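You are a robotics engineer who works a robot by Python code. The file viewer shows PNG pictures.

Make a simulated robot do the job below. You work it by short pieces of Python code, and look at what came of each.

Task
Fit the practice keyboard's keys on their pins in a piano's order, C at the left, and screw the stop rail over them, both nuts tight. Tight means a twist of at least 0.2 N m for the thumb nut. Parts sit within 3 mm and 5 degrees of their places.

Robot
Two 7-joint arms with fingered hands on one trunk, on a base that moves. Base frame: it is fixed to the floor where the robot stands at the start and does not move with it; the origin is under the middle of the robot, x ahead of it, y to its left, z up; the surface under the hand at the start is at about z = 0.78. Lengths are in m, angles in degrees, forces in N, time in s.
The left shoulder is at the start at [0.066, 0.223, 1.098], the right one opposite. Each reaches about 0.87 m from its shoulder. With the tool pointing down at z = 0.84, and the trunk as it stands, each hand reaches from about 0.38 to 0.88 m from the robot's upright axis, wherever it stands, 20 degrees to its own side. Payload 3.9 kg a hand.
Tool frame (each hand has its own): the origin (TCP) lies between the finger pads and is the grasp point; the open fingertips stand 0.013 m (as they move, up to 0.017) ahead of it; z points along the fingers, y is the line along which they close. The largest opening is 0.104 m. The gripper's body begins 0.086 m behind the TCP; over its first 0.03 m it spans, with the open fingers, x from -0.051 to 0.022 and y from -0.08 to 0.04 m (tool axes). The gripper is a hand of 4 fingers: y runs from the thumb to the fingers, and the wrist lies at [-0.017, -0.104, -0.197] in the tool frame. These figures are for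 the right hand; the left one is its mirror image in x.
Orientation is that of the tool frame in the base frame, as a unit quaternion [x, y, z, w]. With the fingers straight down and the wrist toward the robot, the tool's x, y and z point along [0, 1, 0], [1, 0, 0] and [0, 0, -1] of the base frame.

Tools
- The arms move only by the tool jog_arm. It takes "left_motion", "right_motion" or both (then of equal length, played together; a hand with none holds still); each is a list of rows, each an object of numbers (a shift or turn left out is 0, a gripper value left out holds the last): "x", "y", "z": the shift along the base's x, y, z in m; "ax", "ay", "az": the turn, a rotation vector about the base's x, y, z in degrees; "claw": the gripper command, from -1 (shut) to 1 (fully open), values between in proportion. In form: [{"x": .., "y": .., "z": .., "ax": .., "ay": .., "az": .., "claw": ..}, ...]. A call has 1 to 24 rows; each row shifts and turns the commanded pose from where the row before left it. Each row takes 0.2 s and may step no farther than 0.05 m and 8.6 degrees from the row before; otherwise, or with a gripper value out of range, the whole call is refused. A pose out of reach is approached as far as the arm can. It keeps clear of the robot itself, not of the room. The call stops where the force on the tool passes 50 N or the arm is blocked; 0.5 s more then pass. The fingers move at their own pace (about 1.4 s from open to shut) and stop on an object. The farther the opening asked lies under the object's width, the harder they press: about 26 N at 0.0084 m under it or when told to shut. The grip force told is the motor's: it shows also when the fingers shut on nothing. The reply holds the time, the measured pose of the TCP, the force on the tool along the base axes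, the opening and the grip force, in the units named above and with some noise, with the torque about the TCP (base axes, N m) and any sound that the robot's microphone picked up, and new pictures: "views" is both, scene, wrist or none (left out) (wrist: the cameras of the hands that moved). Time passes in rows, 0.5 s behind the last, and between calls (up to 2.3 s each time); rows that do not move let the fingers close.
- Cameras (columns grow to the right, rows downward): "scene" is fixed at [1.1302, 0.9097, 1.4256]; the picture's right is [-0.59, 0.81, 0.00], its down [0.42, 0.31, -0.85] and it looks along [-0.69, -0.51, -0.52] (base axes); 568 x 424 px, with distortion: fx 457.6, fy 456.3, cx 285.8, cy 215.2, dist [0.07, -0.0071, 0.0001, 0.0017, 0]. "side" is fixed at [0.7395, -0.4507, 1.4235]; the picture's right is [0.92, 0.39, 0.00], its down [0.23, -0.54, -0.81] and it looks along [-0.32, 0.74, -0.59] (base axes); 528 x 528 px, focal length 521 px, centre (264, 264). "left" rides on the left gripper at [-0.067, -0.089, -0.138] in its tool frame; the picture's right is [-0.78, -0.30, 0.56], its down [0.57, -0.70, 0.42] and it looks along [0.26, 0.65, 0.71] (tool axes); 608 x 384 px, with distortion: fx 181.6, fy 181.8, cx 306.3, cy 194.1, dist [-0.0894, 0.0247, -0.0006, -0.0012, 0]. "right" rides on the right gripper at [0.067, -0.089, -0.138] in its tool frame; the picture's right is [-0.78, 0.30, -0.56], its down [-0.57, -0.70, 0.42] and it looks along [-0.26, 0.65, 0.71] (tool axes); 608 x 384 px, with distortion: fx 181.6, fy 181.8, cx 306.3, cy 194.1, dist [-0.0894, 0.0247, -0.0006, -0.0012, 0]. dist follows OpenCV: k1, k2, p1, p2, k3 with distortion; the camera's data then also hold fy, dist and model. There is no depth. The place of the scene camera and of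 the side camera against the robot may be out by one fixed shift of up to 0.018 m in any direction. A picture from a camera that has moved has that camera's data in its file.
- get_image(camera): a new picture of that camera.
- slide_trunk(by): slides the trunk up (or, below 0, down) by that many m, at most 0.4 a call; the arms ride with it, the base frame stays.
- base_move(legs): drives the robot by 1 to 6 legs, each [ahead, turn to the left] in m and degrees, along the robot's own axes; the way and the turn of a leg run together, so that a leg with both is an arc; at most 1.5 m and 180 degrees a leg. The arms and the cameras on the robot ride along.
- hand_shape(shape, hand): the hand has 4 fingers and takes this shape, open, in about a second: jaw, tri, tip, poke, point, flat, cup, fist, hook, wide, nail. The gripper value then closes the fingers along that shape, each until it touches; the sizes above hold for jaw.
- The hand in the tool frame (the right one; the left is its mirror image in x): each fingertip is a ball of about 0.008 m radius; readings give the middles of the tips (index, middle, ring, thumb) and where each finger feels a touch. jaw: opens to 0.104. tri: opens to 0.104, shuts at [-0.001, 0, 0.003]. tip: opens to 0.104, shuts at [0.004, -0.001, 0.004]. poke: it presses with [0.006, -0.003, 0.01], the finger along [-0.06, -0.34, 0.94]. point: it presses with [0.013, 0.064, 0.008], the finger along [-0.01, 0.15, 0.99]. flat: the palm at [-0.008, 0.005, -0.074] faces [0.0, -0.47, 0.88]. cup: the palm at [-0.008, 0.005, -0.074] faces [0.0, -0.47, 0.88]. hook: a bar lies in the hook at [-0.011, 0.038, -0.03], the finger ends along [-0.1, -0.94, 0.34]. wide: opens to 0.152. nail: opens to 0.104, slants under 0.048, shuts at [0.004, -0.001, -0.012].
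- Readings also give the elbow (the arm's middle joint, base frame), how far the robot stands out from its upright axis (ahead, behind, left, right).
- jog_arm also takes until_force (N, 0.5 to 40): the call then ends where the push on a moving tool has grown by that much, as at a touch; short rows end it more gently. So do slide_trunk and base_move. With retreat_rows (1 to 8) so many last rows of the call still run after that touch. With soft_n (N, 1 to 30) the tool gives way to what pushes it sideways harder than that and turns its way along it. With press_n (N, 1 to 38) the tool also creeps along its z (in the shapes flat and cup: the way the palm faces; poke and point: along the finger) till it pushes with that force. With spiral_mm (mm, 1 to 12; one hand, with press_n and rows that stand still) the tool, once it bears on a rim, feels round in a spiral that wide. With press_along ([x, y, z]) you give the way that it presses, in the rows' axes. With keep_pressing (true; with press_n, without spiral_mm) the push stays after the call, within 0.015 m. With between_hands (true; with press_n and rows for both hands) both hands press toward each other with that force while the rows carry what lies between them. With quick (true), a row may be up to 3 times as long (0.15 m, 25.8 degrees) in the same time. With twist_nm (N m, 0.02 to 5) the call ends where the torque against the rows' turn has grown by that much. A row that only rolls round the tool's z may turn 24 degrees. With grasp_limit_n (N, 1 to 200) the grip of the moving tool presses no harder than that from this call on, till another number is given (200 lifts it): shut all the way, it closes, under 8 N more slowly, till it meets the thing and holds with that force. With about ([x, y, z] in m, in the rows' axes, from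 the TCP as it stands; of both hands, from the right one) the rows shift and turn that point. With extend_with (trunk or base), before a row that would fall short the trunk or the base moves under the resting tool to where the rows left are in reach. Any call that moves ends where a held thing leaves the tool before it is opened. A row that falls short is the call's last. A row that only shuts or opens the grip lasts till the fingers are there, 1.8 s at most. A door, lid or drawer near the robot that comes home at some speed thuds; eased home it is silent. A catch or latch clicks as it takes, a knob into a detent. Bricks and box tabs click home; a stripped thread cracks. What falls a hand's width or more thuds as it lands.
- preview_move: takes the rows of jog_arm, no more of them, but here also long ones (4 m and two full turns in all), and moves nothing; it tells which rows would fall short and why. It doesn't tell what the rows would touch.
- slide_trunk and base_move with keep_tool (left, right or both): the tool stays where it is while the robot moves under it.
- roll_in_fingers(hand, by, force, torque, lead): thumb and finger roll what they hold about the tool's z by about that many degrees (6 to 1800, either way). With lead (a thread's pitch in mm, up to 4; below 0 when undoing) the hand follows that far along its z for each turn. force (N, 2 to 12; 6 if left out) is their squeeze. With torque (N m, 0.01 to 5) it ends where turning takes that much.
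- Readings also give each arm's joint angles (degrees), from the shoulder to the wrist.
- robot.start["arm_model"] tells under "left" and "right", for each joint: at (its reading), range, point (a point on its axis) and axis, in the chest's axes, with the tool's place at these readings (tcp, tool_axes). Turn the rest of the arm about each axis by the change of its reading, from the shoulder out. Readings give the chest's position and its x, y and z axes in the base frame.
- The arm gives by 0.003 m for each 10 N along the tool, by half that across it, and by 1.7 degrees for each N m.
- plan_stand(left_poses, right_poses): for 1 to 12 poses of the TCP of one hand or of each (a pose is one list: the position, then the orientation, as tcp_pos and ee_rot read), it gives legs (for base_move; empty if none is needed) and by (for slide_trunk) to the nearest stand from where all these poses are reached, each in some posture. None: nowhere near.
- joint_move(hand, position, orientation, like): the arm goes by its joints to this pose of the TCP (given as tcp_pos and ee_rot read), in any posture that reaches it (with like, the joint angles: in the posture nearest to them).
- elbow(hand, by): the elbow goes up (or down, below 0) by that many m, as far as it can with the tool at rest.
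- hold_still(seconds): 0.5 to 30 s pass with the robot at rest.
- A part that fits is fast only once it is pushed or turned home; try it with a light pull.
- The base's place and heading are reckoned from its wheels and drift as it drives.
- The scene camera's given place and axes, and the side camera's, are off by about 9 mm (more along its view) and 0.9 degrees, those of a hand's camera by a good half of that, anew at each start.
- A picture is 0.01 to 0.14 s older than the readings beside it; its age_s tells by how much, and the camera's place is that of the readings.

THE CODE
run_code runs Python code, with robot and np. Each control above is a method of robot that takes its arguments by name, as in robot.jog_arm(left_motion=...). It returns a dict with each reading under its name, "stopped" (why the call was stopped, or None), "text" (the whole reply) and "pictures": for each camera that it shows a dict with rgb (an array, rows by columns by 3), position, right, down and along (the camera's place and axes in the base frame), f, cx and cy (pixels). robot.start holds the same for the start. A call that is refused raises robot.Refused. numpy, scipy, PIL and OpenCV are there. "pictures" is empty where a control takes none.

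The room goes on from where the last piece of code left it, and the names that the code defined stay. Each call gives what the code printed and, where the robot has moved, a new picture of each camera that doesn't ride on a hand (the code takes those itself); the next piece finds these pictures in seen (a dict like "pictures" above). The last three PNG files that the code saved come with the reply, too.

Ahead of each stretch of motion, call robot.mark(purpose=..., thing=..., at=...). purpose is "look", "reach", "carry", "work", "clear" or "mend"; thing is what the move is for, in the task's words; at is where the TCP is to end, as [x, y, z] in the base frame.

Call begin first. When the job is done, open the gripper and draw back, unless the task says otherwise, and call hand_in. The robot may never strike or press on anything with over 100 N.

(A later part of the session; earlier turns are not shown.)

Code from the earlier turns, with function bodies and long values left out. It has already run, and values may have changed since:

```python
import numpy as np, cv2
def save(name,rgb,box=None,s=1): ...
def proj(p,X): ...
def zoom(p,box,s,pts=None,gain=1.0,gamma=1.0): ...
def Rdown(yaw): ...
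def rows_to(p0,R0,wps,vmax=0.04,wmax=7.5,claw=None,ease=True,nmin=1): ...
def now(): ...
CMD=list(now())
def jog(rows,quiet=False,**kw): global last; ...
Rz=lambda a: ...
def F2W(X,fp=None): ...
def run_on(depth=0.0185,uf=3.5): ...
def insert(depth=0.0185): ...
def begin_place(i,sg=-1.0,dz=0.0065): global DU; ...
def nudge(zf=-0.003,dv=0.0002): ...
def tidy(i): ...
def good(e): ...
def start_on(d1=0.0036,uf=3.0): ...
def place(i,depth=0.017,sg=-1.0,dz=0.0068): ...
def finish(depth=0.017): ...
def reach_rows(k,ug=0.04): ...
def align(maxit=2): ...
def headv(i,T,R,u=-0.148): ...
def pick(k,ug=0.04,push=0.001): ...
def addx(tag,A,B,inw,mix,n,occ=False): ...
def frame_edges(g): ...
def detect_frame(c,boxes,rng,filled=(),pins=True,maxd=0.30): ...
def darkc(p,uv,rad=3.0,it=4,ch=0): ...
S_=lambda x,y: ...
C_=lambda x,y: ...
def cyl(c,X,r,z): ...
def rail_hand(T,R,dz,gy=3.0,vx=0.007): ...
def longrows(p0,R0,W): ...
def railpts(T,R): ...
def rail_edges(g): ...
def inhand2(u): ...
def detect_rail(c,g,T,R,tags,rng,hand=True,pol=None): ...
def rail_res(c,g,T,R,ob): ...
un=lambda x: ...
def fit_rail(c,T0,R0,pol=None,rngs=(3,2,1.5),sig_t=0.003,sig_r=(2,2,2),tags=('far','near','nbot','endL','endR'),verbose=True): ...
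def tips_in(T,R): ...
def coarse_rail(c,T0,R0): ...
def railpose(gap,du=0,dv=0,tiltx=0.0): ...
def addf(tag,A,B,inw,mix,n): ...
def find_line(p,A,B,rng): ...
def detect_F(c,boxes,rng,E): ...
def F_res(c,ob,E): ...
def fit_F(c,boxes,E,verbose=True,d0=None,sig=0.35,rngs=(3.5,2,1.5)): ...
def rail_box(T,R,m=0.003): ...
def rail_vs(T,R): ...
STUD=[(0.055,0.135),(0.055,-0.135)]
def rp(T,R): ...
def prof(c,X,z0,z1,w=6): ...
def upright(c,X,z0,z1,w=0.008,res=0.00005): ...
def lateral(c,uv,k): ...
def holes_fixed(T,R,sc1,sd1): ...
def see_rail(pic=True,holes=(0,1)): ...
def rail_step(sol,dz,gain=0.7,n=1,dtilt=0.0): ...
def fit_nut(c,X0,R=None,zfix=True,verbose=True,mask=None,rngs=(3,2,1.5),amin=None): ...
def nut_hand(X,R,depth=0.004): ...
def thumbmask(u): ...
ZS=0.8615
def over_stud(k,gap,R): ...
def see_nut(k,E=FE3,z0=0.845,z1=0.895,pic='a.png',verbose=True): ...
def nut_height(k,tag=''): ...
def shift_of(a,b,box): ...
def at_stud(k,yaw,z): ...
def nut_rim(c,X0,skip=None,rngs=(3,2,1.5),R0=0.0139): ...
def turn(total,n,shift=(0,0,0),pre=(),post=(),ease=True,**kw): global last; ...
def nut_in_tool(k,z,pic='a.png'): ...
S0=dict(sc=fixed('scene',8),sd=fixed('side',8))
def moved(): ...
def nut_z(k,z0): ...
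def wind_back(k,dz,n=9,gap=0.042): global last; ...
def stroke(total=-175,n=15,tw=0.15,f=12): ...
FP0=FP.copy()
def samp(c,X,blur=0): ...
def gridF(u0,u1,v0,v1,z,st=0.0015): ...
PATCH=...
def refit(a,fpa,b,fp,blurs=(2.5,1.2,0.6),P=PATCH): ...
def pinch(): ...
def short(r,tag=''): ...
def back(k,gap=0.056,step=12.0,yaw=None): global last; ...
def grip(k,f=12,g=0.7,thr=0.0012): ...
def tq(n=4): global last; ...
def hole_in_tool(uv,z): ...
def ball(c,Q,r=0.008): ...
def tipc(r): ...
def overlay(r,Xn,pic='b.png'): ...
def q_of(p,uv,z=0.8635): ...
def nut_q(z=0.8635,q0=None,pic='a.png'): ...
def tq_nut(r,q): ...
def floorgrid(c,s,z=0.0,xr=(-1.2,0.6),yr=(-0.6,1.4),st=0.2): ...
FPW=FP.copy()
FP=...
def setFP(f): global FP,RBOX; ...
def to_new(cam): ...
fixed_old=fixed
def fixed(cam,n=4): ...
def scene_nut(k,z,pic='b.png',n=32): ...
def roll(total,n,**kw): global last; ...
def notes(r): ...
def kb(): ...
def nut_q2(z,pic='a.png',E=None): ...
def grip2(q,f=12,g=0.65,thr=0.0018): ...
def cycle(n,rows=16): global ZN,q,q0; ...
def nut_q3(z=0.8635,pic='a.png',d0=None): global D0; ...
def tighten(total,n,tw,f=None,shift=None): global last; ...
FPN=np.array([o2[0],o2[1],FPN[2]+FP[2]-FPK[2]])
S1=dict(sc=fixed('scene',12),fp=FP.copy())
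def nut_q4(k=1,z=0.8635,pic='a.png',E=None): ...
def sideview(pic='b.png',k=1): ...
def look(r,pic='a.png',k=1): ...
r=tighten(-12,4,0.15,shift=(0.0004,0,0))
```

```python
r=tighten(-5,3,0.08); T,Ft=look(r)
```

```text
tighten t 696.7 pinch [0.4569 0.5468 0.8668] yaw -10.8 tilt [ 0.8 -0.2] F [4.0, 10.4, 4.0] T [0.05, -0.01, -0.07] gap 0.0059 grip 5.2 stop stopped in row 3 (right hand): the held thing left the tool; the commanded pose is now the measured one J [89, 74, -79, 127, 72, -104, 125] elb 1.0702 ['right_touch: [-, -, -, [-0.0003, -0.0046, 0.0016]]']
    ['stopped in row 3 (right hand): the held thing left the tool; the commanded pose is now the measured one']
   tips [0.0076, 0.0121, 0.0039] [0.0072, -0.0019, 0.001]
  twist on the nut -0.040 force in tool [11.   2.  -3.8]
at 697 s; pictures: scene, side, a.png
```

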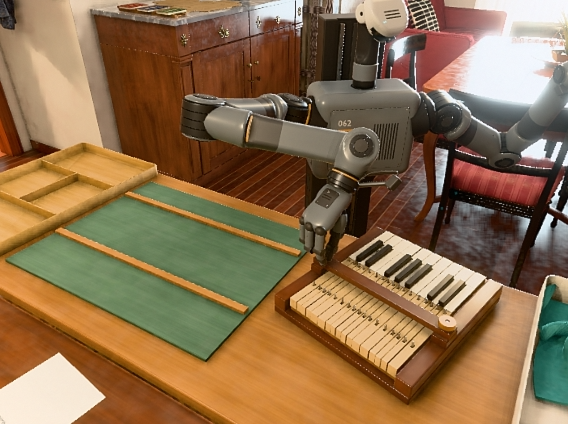

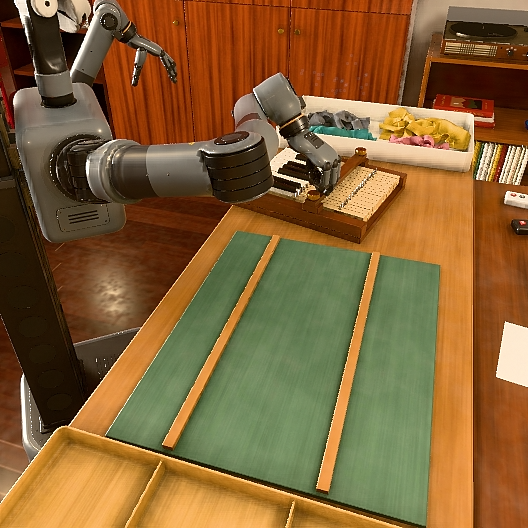

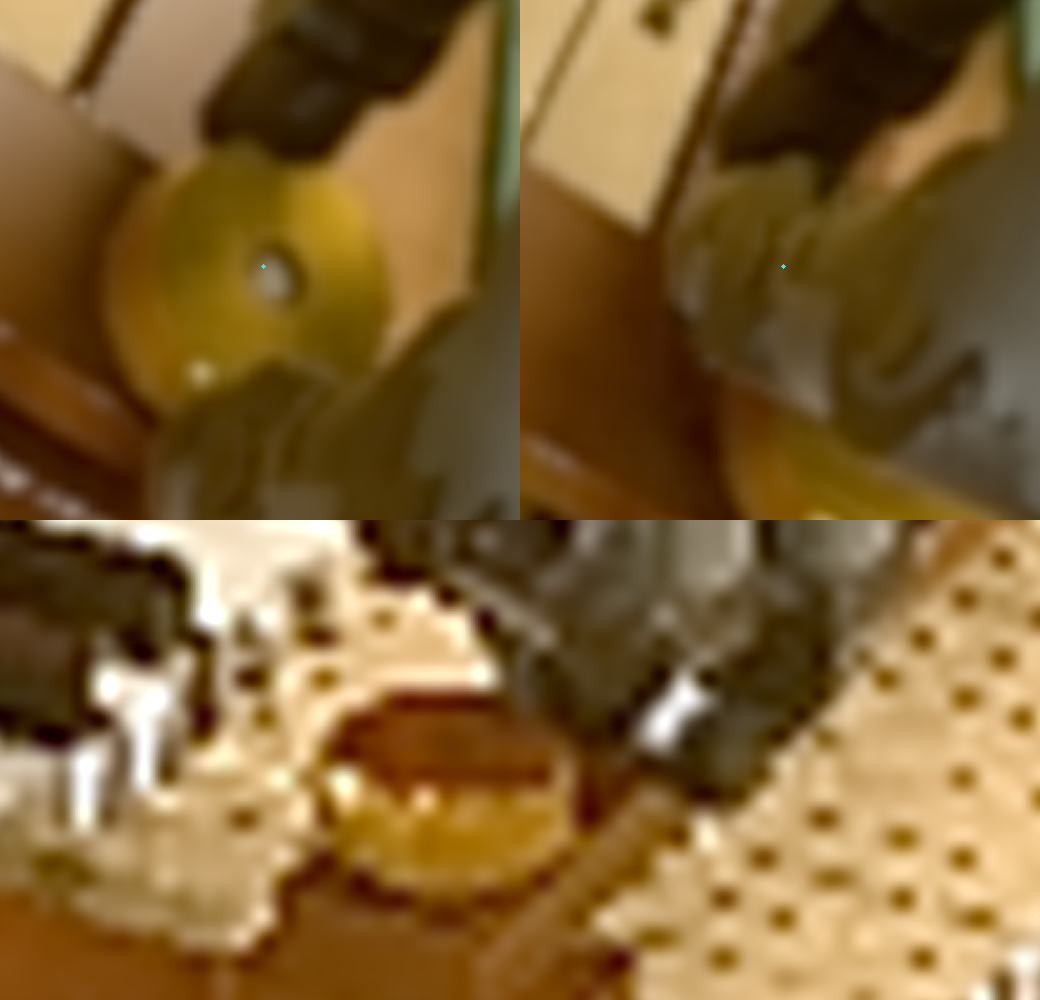

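```python
robot.mark(purpose='clear',thing='right thumb nut',at=[0.44,0.47,0.95])
r=jog([dict(x=0.001,y=0.003,z=0.001),dict(x=0.0008,y=0.0025,z=0.003),dict(y=0.0005,z=0.009),dict(z=0.014),dict(x=-0.003,y=-0.012,z=0.02),dict(x=-0.008,y=-0.028,z=0.02,claw=0.2),dict(x=-0.008,y=-0.03,z=0.014),dict(x=-0.004,y=-0.014,z=0.005)],quiet=True); short(r,'clear'); notes(r)
scA=fixed('scene',16); sdA=fixed('side',16)
res=[refit(S1['sc'],S1['fp'],scA,FP+ini,P=PATCH[:1]+PATCH[3:]) for ini in ([-0.008,-0.005,-0.02],[-0.005,-0.008,-0.03],[-0.010,-0.008,-0.04])]
for f,e in res: print(((f-FP)[:2]*1000).round(1),np.degrees(f[2]-FP[2]).round(2),e.round(1))
f=min(res,key=lambda x:x[1])[0]
scO=fixed_old('scene',16); Rr=Rz(FPW[2]-FPN[2]); o=Rr@(np.r_[f[:2],0]-np.r_[FPN[:2],0])+np.r_[FPW[:2],0]
fo_,e=refit(S0['sc'],FP0,scO,[o[0],o[1],f[2]+FPW[2]-FPN[2]]); print('from the start',((fo_-FP0)[:2]*1000).round(1),np.degrees(fo_[2]-FP0[2]).round(2),e.round(1))
for u,v in ((-0.16,-0.149),(-0.16,0.149),(0.18,-0.149),(0.18,0.149)): print((u,v),F2W([u,v,0.78],fo_).round(3),round(np.linalg.norm(F2W([u,v,0.78],fo_)-F2W([u,v,0.78],FP0))*1000,1))
setFP(f); S1=dict(sc=scA,fp=FP.copy())
save('s1.png',zoom(scA,(255,200,555,420),4,gamma=0.8)); save('s2.png',zoom(sdA,(215,120,435,260),6,gamma=0.8))
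```

```text
clear t 699.0 pinch [0.4344 0.4654 0.9513] yaw -10.8 tilt [ 0.5 -0. ] F [-0.8, 0.2, -0.5] T [0.01, 0.06, -0.03] gap 0.0615 grip 0.0 stop None J [94, 90, -67, 138, 86, -110, 119] elb 1.1003 []
[-4.3 -5.7] -1.61 7.4
[-4.3 -5.7] -1.61 7.4
[-4.3 -5.7] -1.61 7.4
from the start [-20.3  -7.6] -4.66 10.6
(-0.16, -0.149) [0.232 0.551 0.78 ] 31.6
(-0.16, 0.149) [0.278 0.845 0.78 ] 7.8
(0.18, -0.149) [0.568 0.498 0.78 ] 39.9
(0.18, 0.149) [0.614 0.793 0.78 ] 25.6
at 699 s; pictures: scene, side, s1.png, s2.png
```

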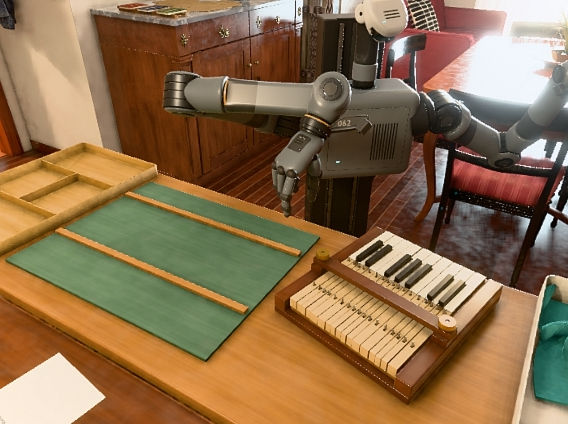

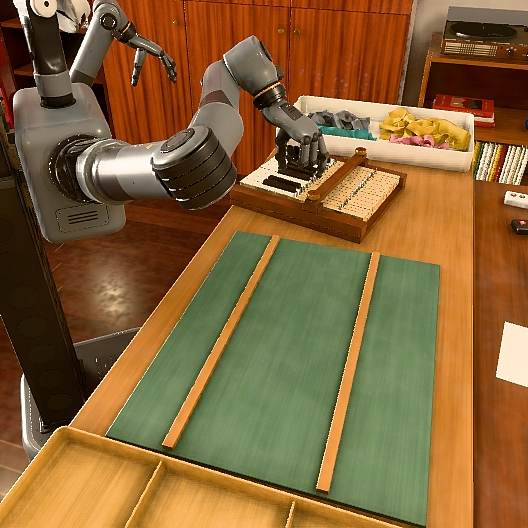

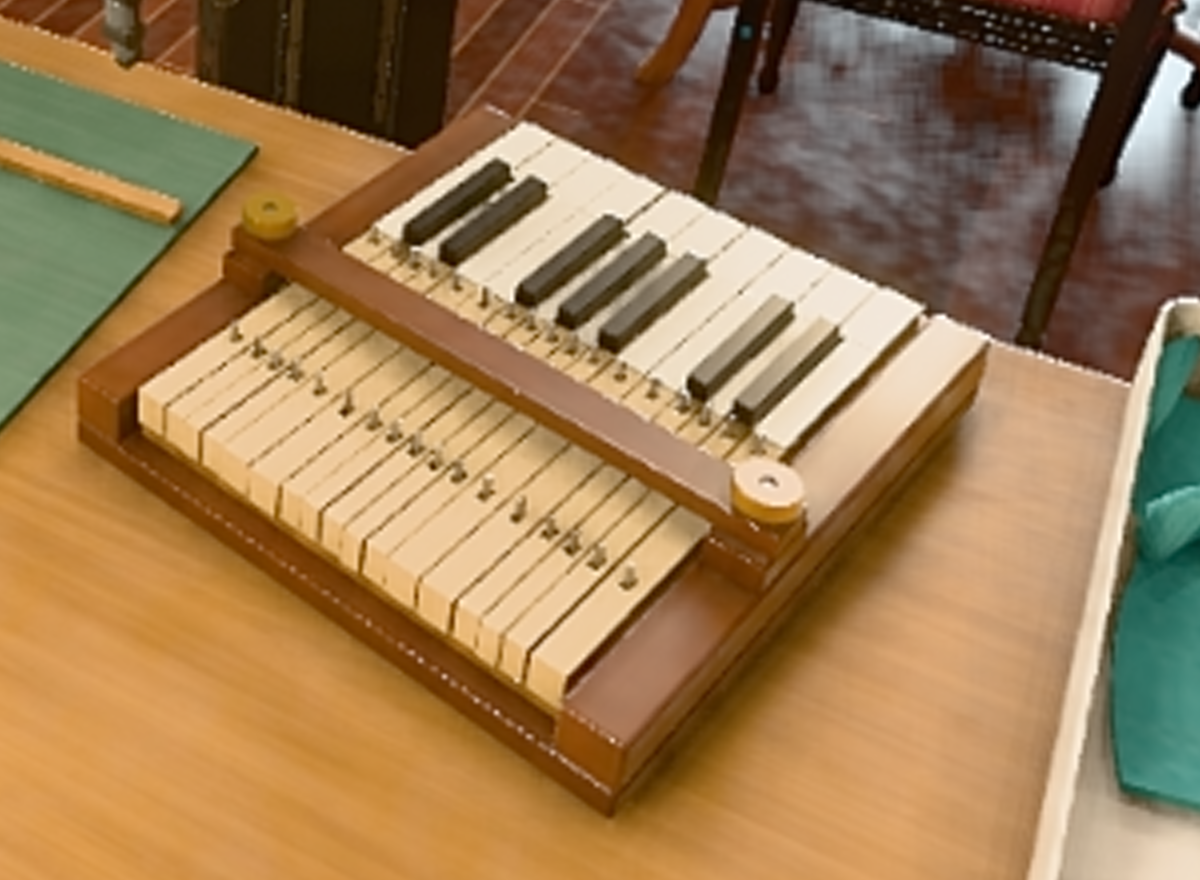

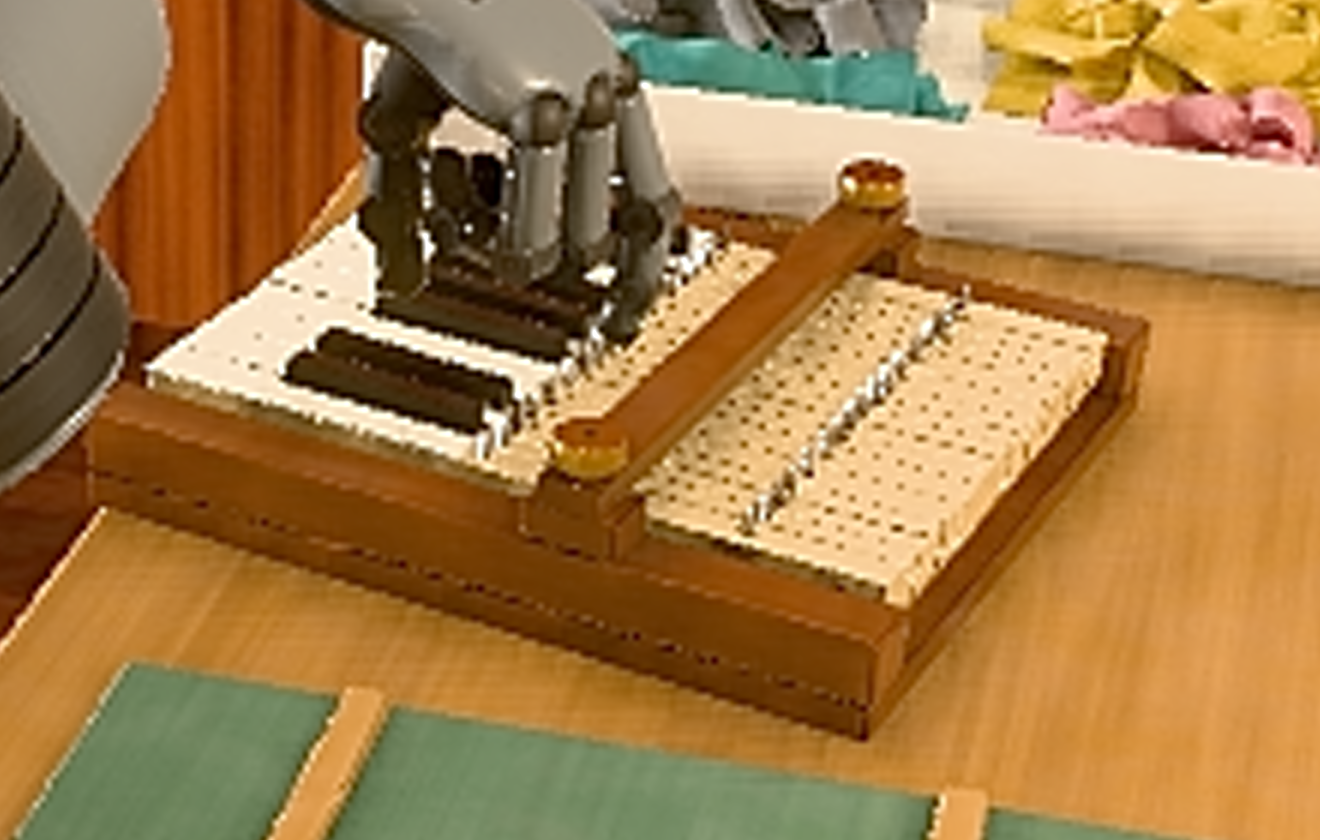

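```python
robot.mark(purpose='clear',thing='practice keyboard',at=[0.46,0.32,1.0])
CMD[:]=list(now())
rows=rows_to(CMD[0],CMD[1],[(np.array([0.46,0.32,1.0]),Rdown(10))],0.035,7.0,claw=1.0)
t_=robot.preview_move(right_motion=rows)['text']; print(t_[:80])
if t_.startswith('every'):
    r=jog(rows,quiet=True); short(r,'clear'); notes(r)
scF=fixed('scene',24); sdF=fixed('side',24); kb()
P0=robot.start['pictures']; print(P0.keys())
ims=[]
if 'scene' in P0: save('s1.png',np.hstack([zoom(dict(rgb=P0['scene']['rgb']),(0,0,567,423),1.35,gamma=0.8),zoom(scF,(0,0,567,423),1.35,gamma=0.8)]))
if 'side' in P0: save('s2.png',np.hstack([zoom(dict(rgb=P0['side']['rgb']),(0,0,527,527),1.4,gamma=0.8),zoom(sdF,(0,0,527,527),1.4,gamma=0.8)]))
# plan view of the keyboard, the player's side at the bottom
U,V=np.meshgrid(np.arange(0.19,-0.175,-0.0004),np.arange(0.165,-0.165,-0.0004),indexing='ij')
Q=F2W(np.c_[U.ravel(),V.ravel(),np.full(U.size,0.8265)]); uv=proj(scF,Q).astype(np.float32).reshape(*U.shape,2)
im=cv2.remap(np.asarray(scF['rgb'],np.float32),uv[...,0],uv[...,1],cv2.INTER_CUBIC).clip(0,255)
X0,X1=F2W([*STUD[0],ZS]),F2W([*STUD[1],ZS])
side=np.vstack([np.hstack([upright(c_,X_,0.832,0.875,0.018,0.0001)[0][:430,:360] for X_ in (X0,X1)]) for c_ in (scF,sdF)])
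H=im.shape[0]; side=cv2.resize(side,(int(side.shape[1]*H/side.shape[0]),H))
save('s3.png',np.hstack([im,side]))
print([ (round(nut_z(k,0.8637)[0],4)) for k in (0,1)])
```

```text
every row is in reach
right fingertips at the last pose, as now bent (base frame
clear t 701.2 pinch [0.4588 0.3242 1.0014] yaw 10.0 tilt [-0.2  0.3] F [0.1, -0.7, 0.0] T [0.0, -0.02, 0.01] gap 0.0958 grip 0.2 stop None J [60, 147, -31, 144, 111, -70, 68] elb 1.1651 []
  keyboard moved [ 0.   -0.01] mm 0.0 deg; fit 1.0
dict_keys(['scene', 'right', 'left', 'side'])
[np.float64(0.8636), np.float64(0.8642)]
at 709 s; pictures: scene, side, s1.png, s2.png, s3.png
```

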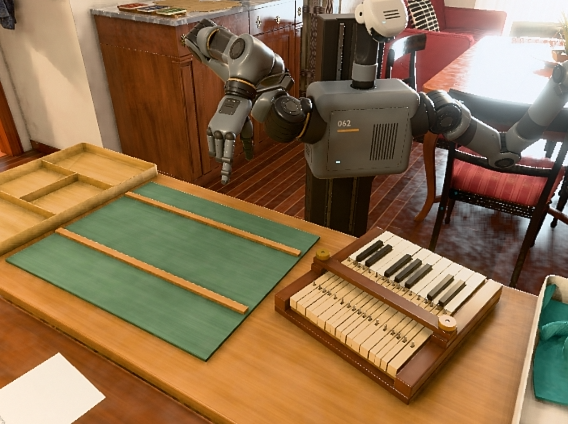

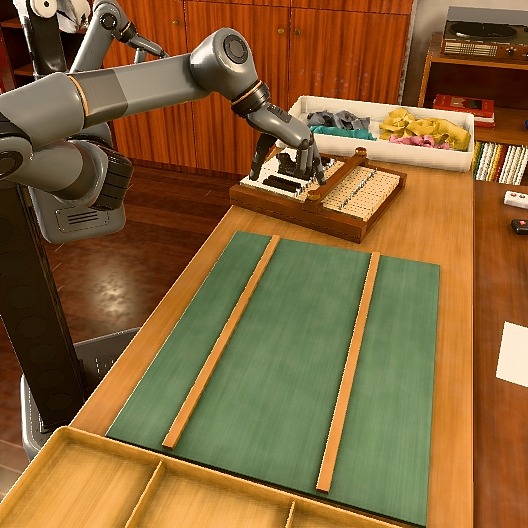

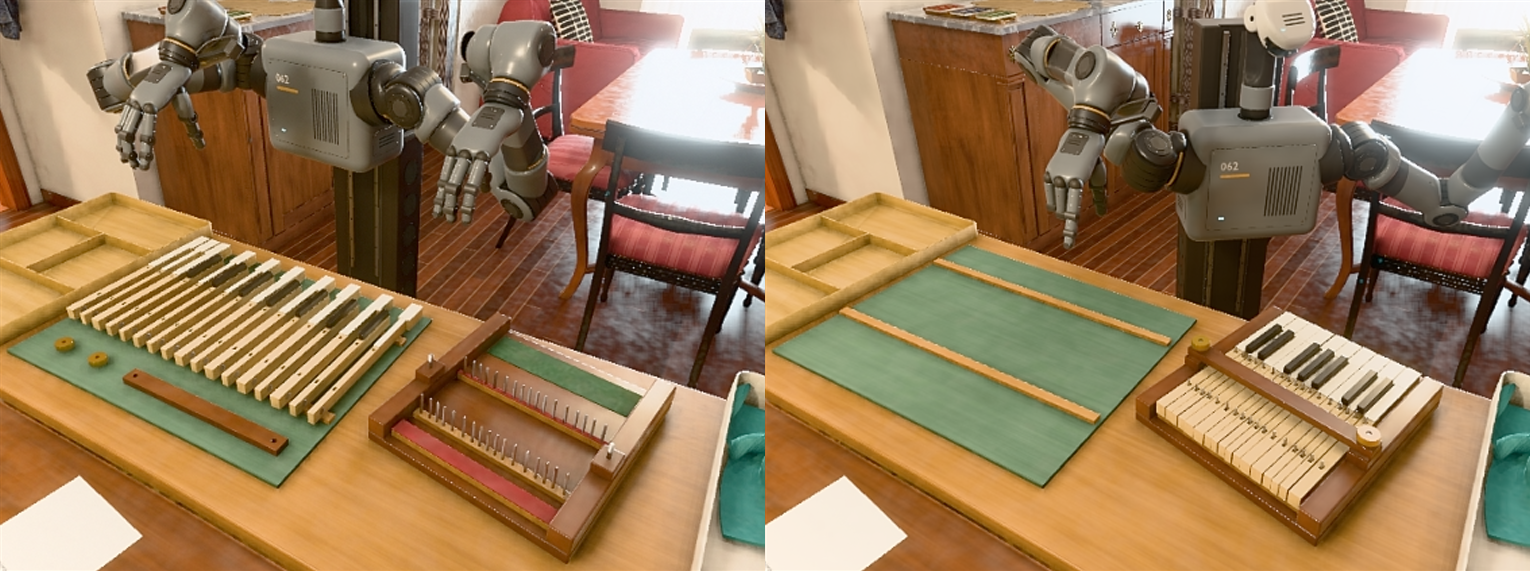

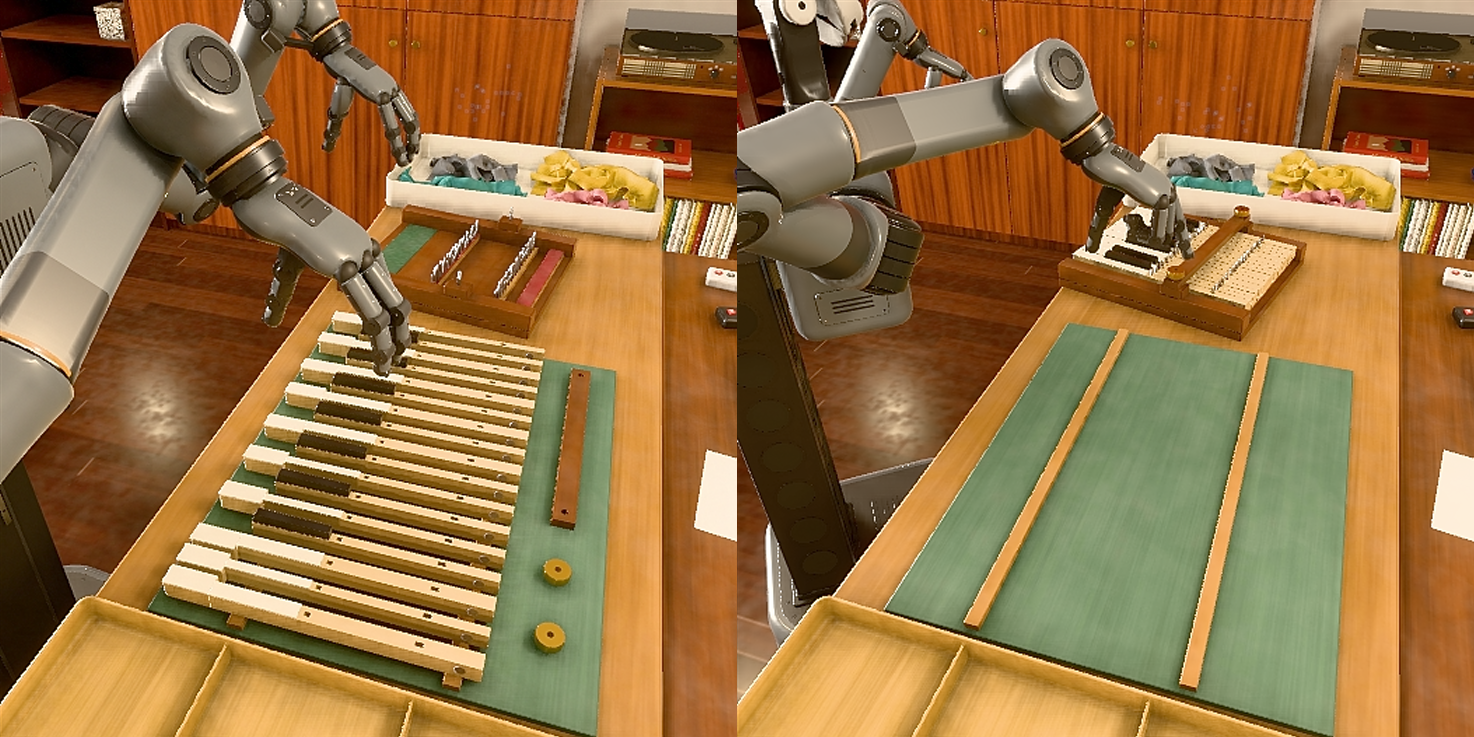

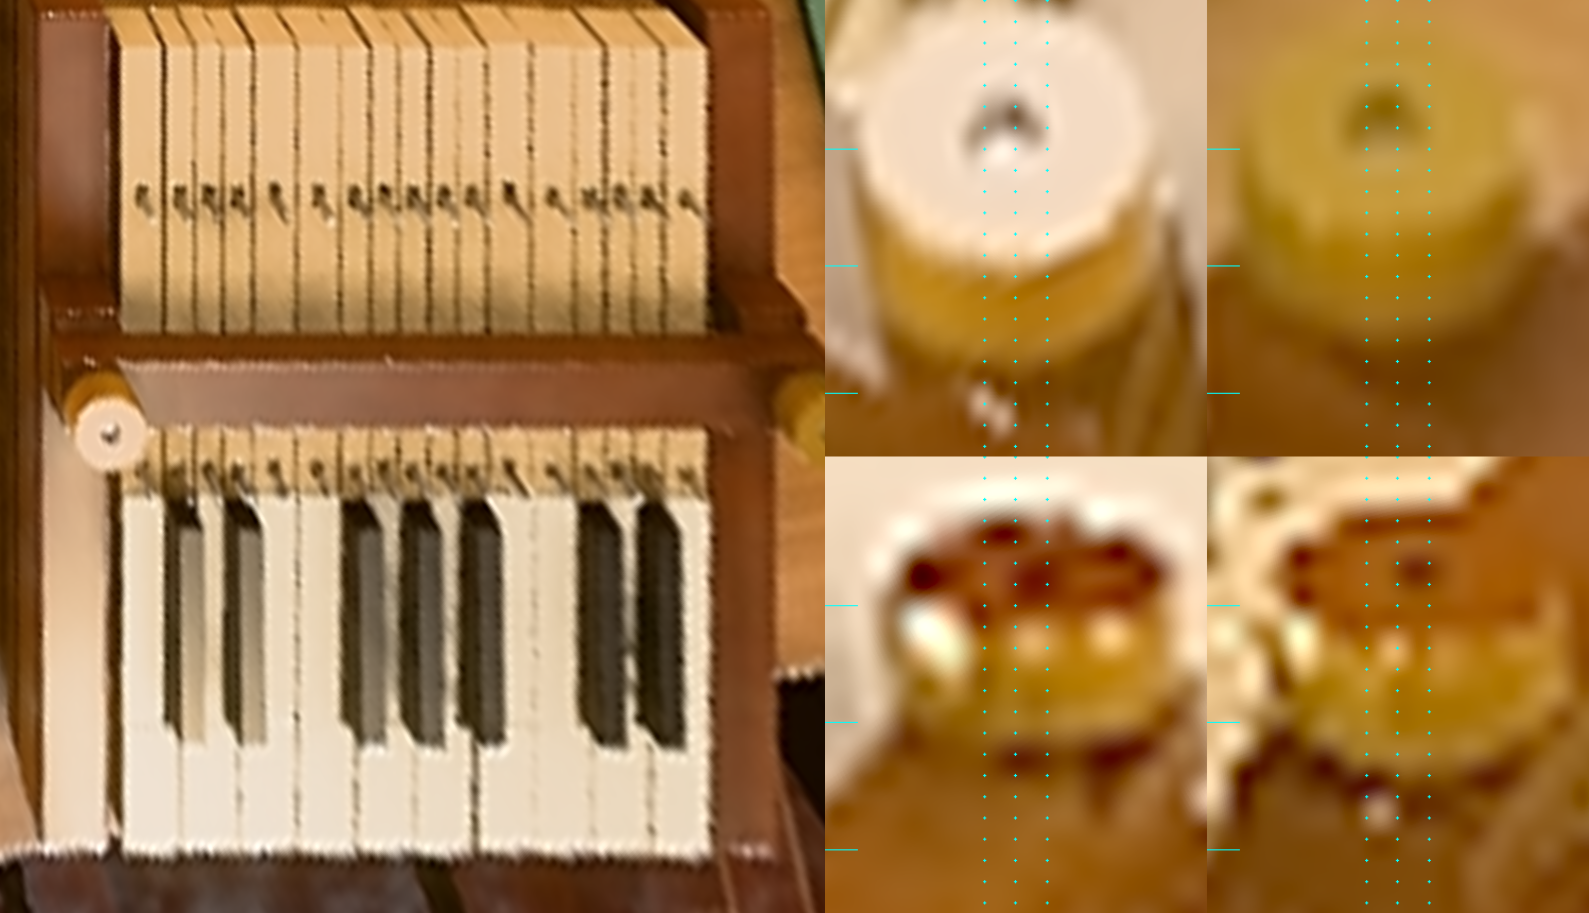

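```python
from PIL import Image
import numpy as np
for cam in ["scene","side"]:
    r = robot.get_image(camera=cam)
    p = r["pictures"][cam] if "pictures" in r else r
    im = Image.fromarray(np.asarray(p["rgb"]).astype(np.uint8))
    im = im.resize((im.width*2, im.height*2), Image.LANCZOS)
    im.save(f"final_{cam}.png")
    print(cam, im.size)
```

```text
scene (1136, 848)
side (1056, 1056)
at 712 s; pictures: final_scene.png, final_side.png
```

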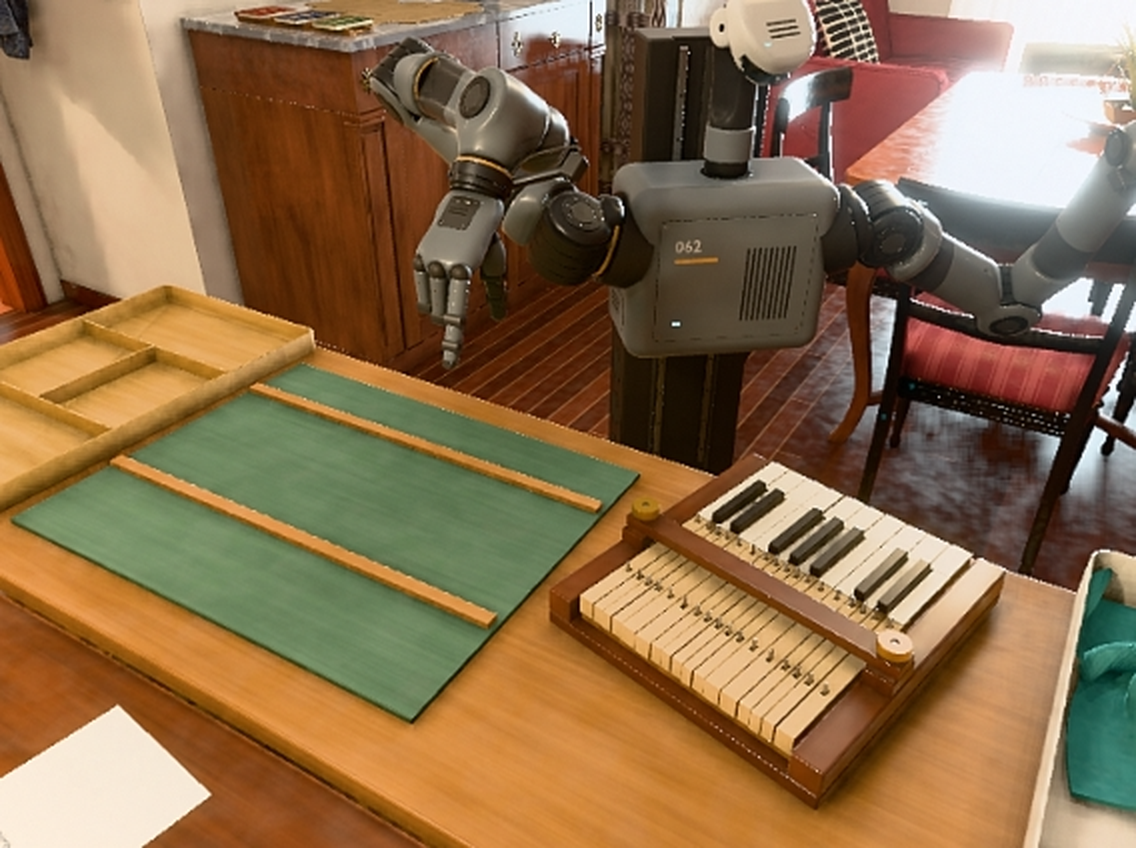

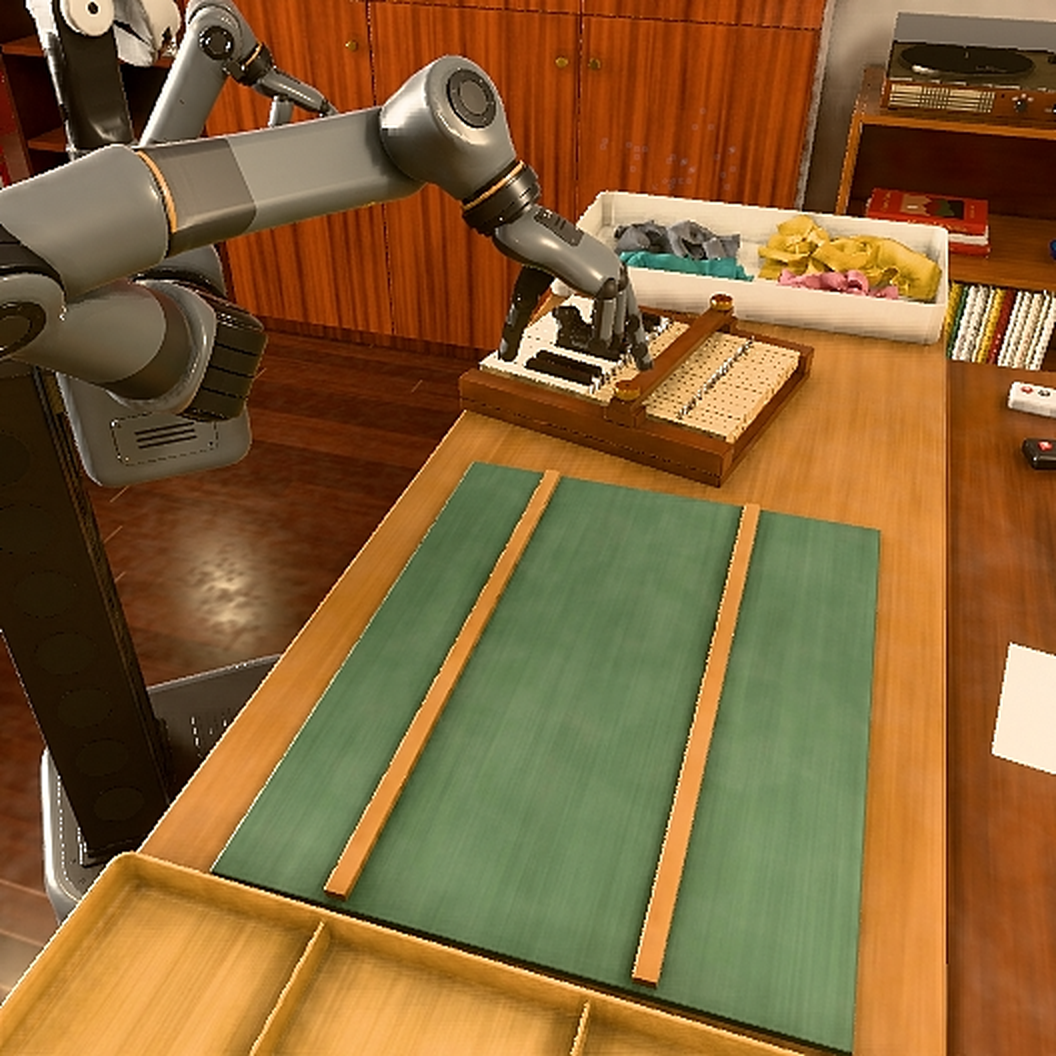

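Request:
hand_in()

```text
Handed in.
```

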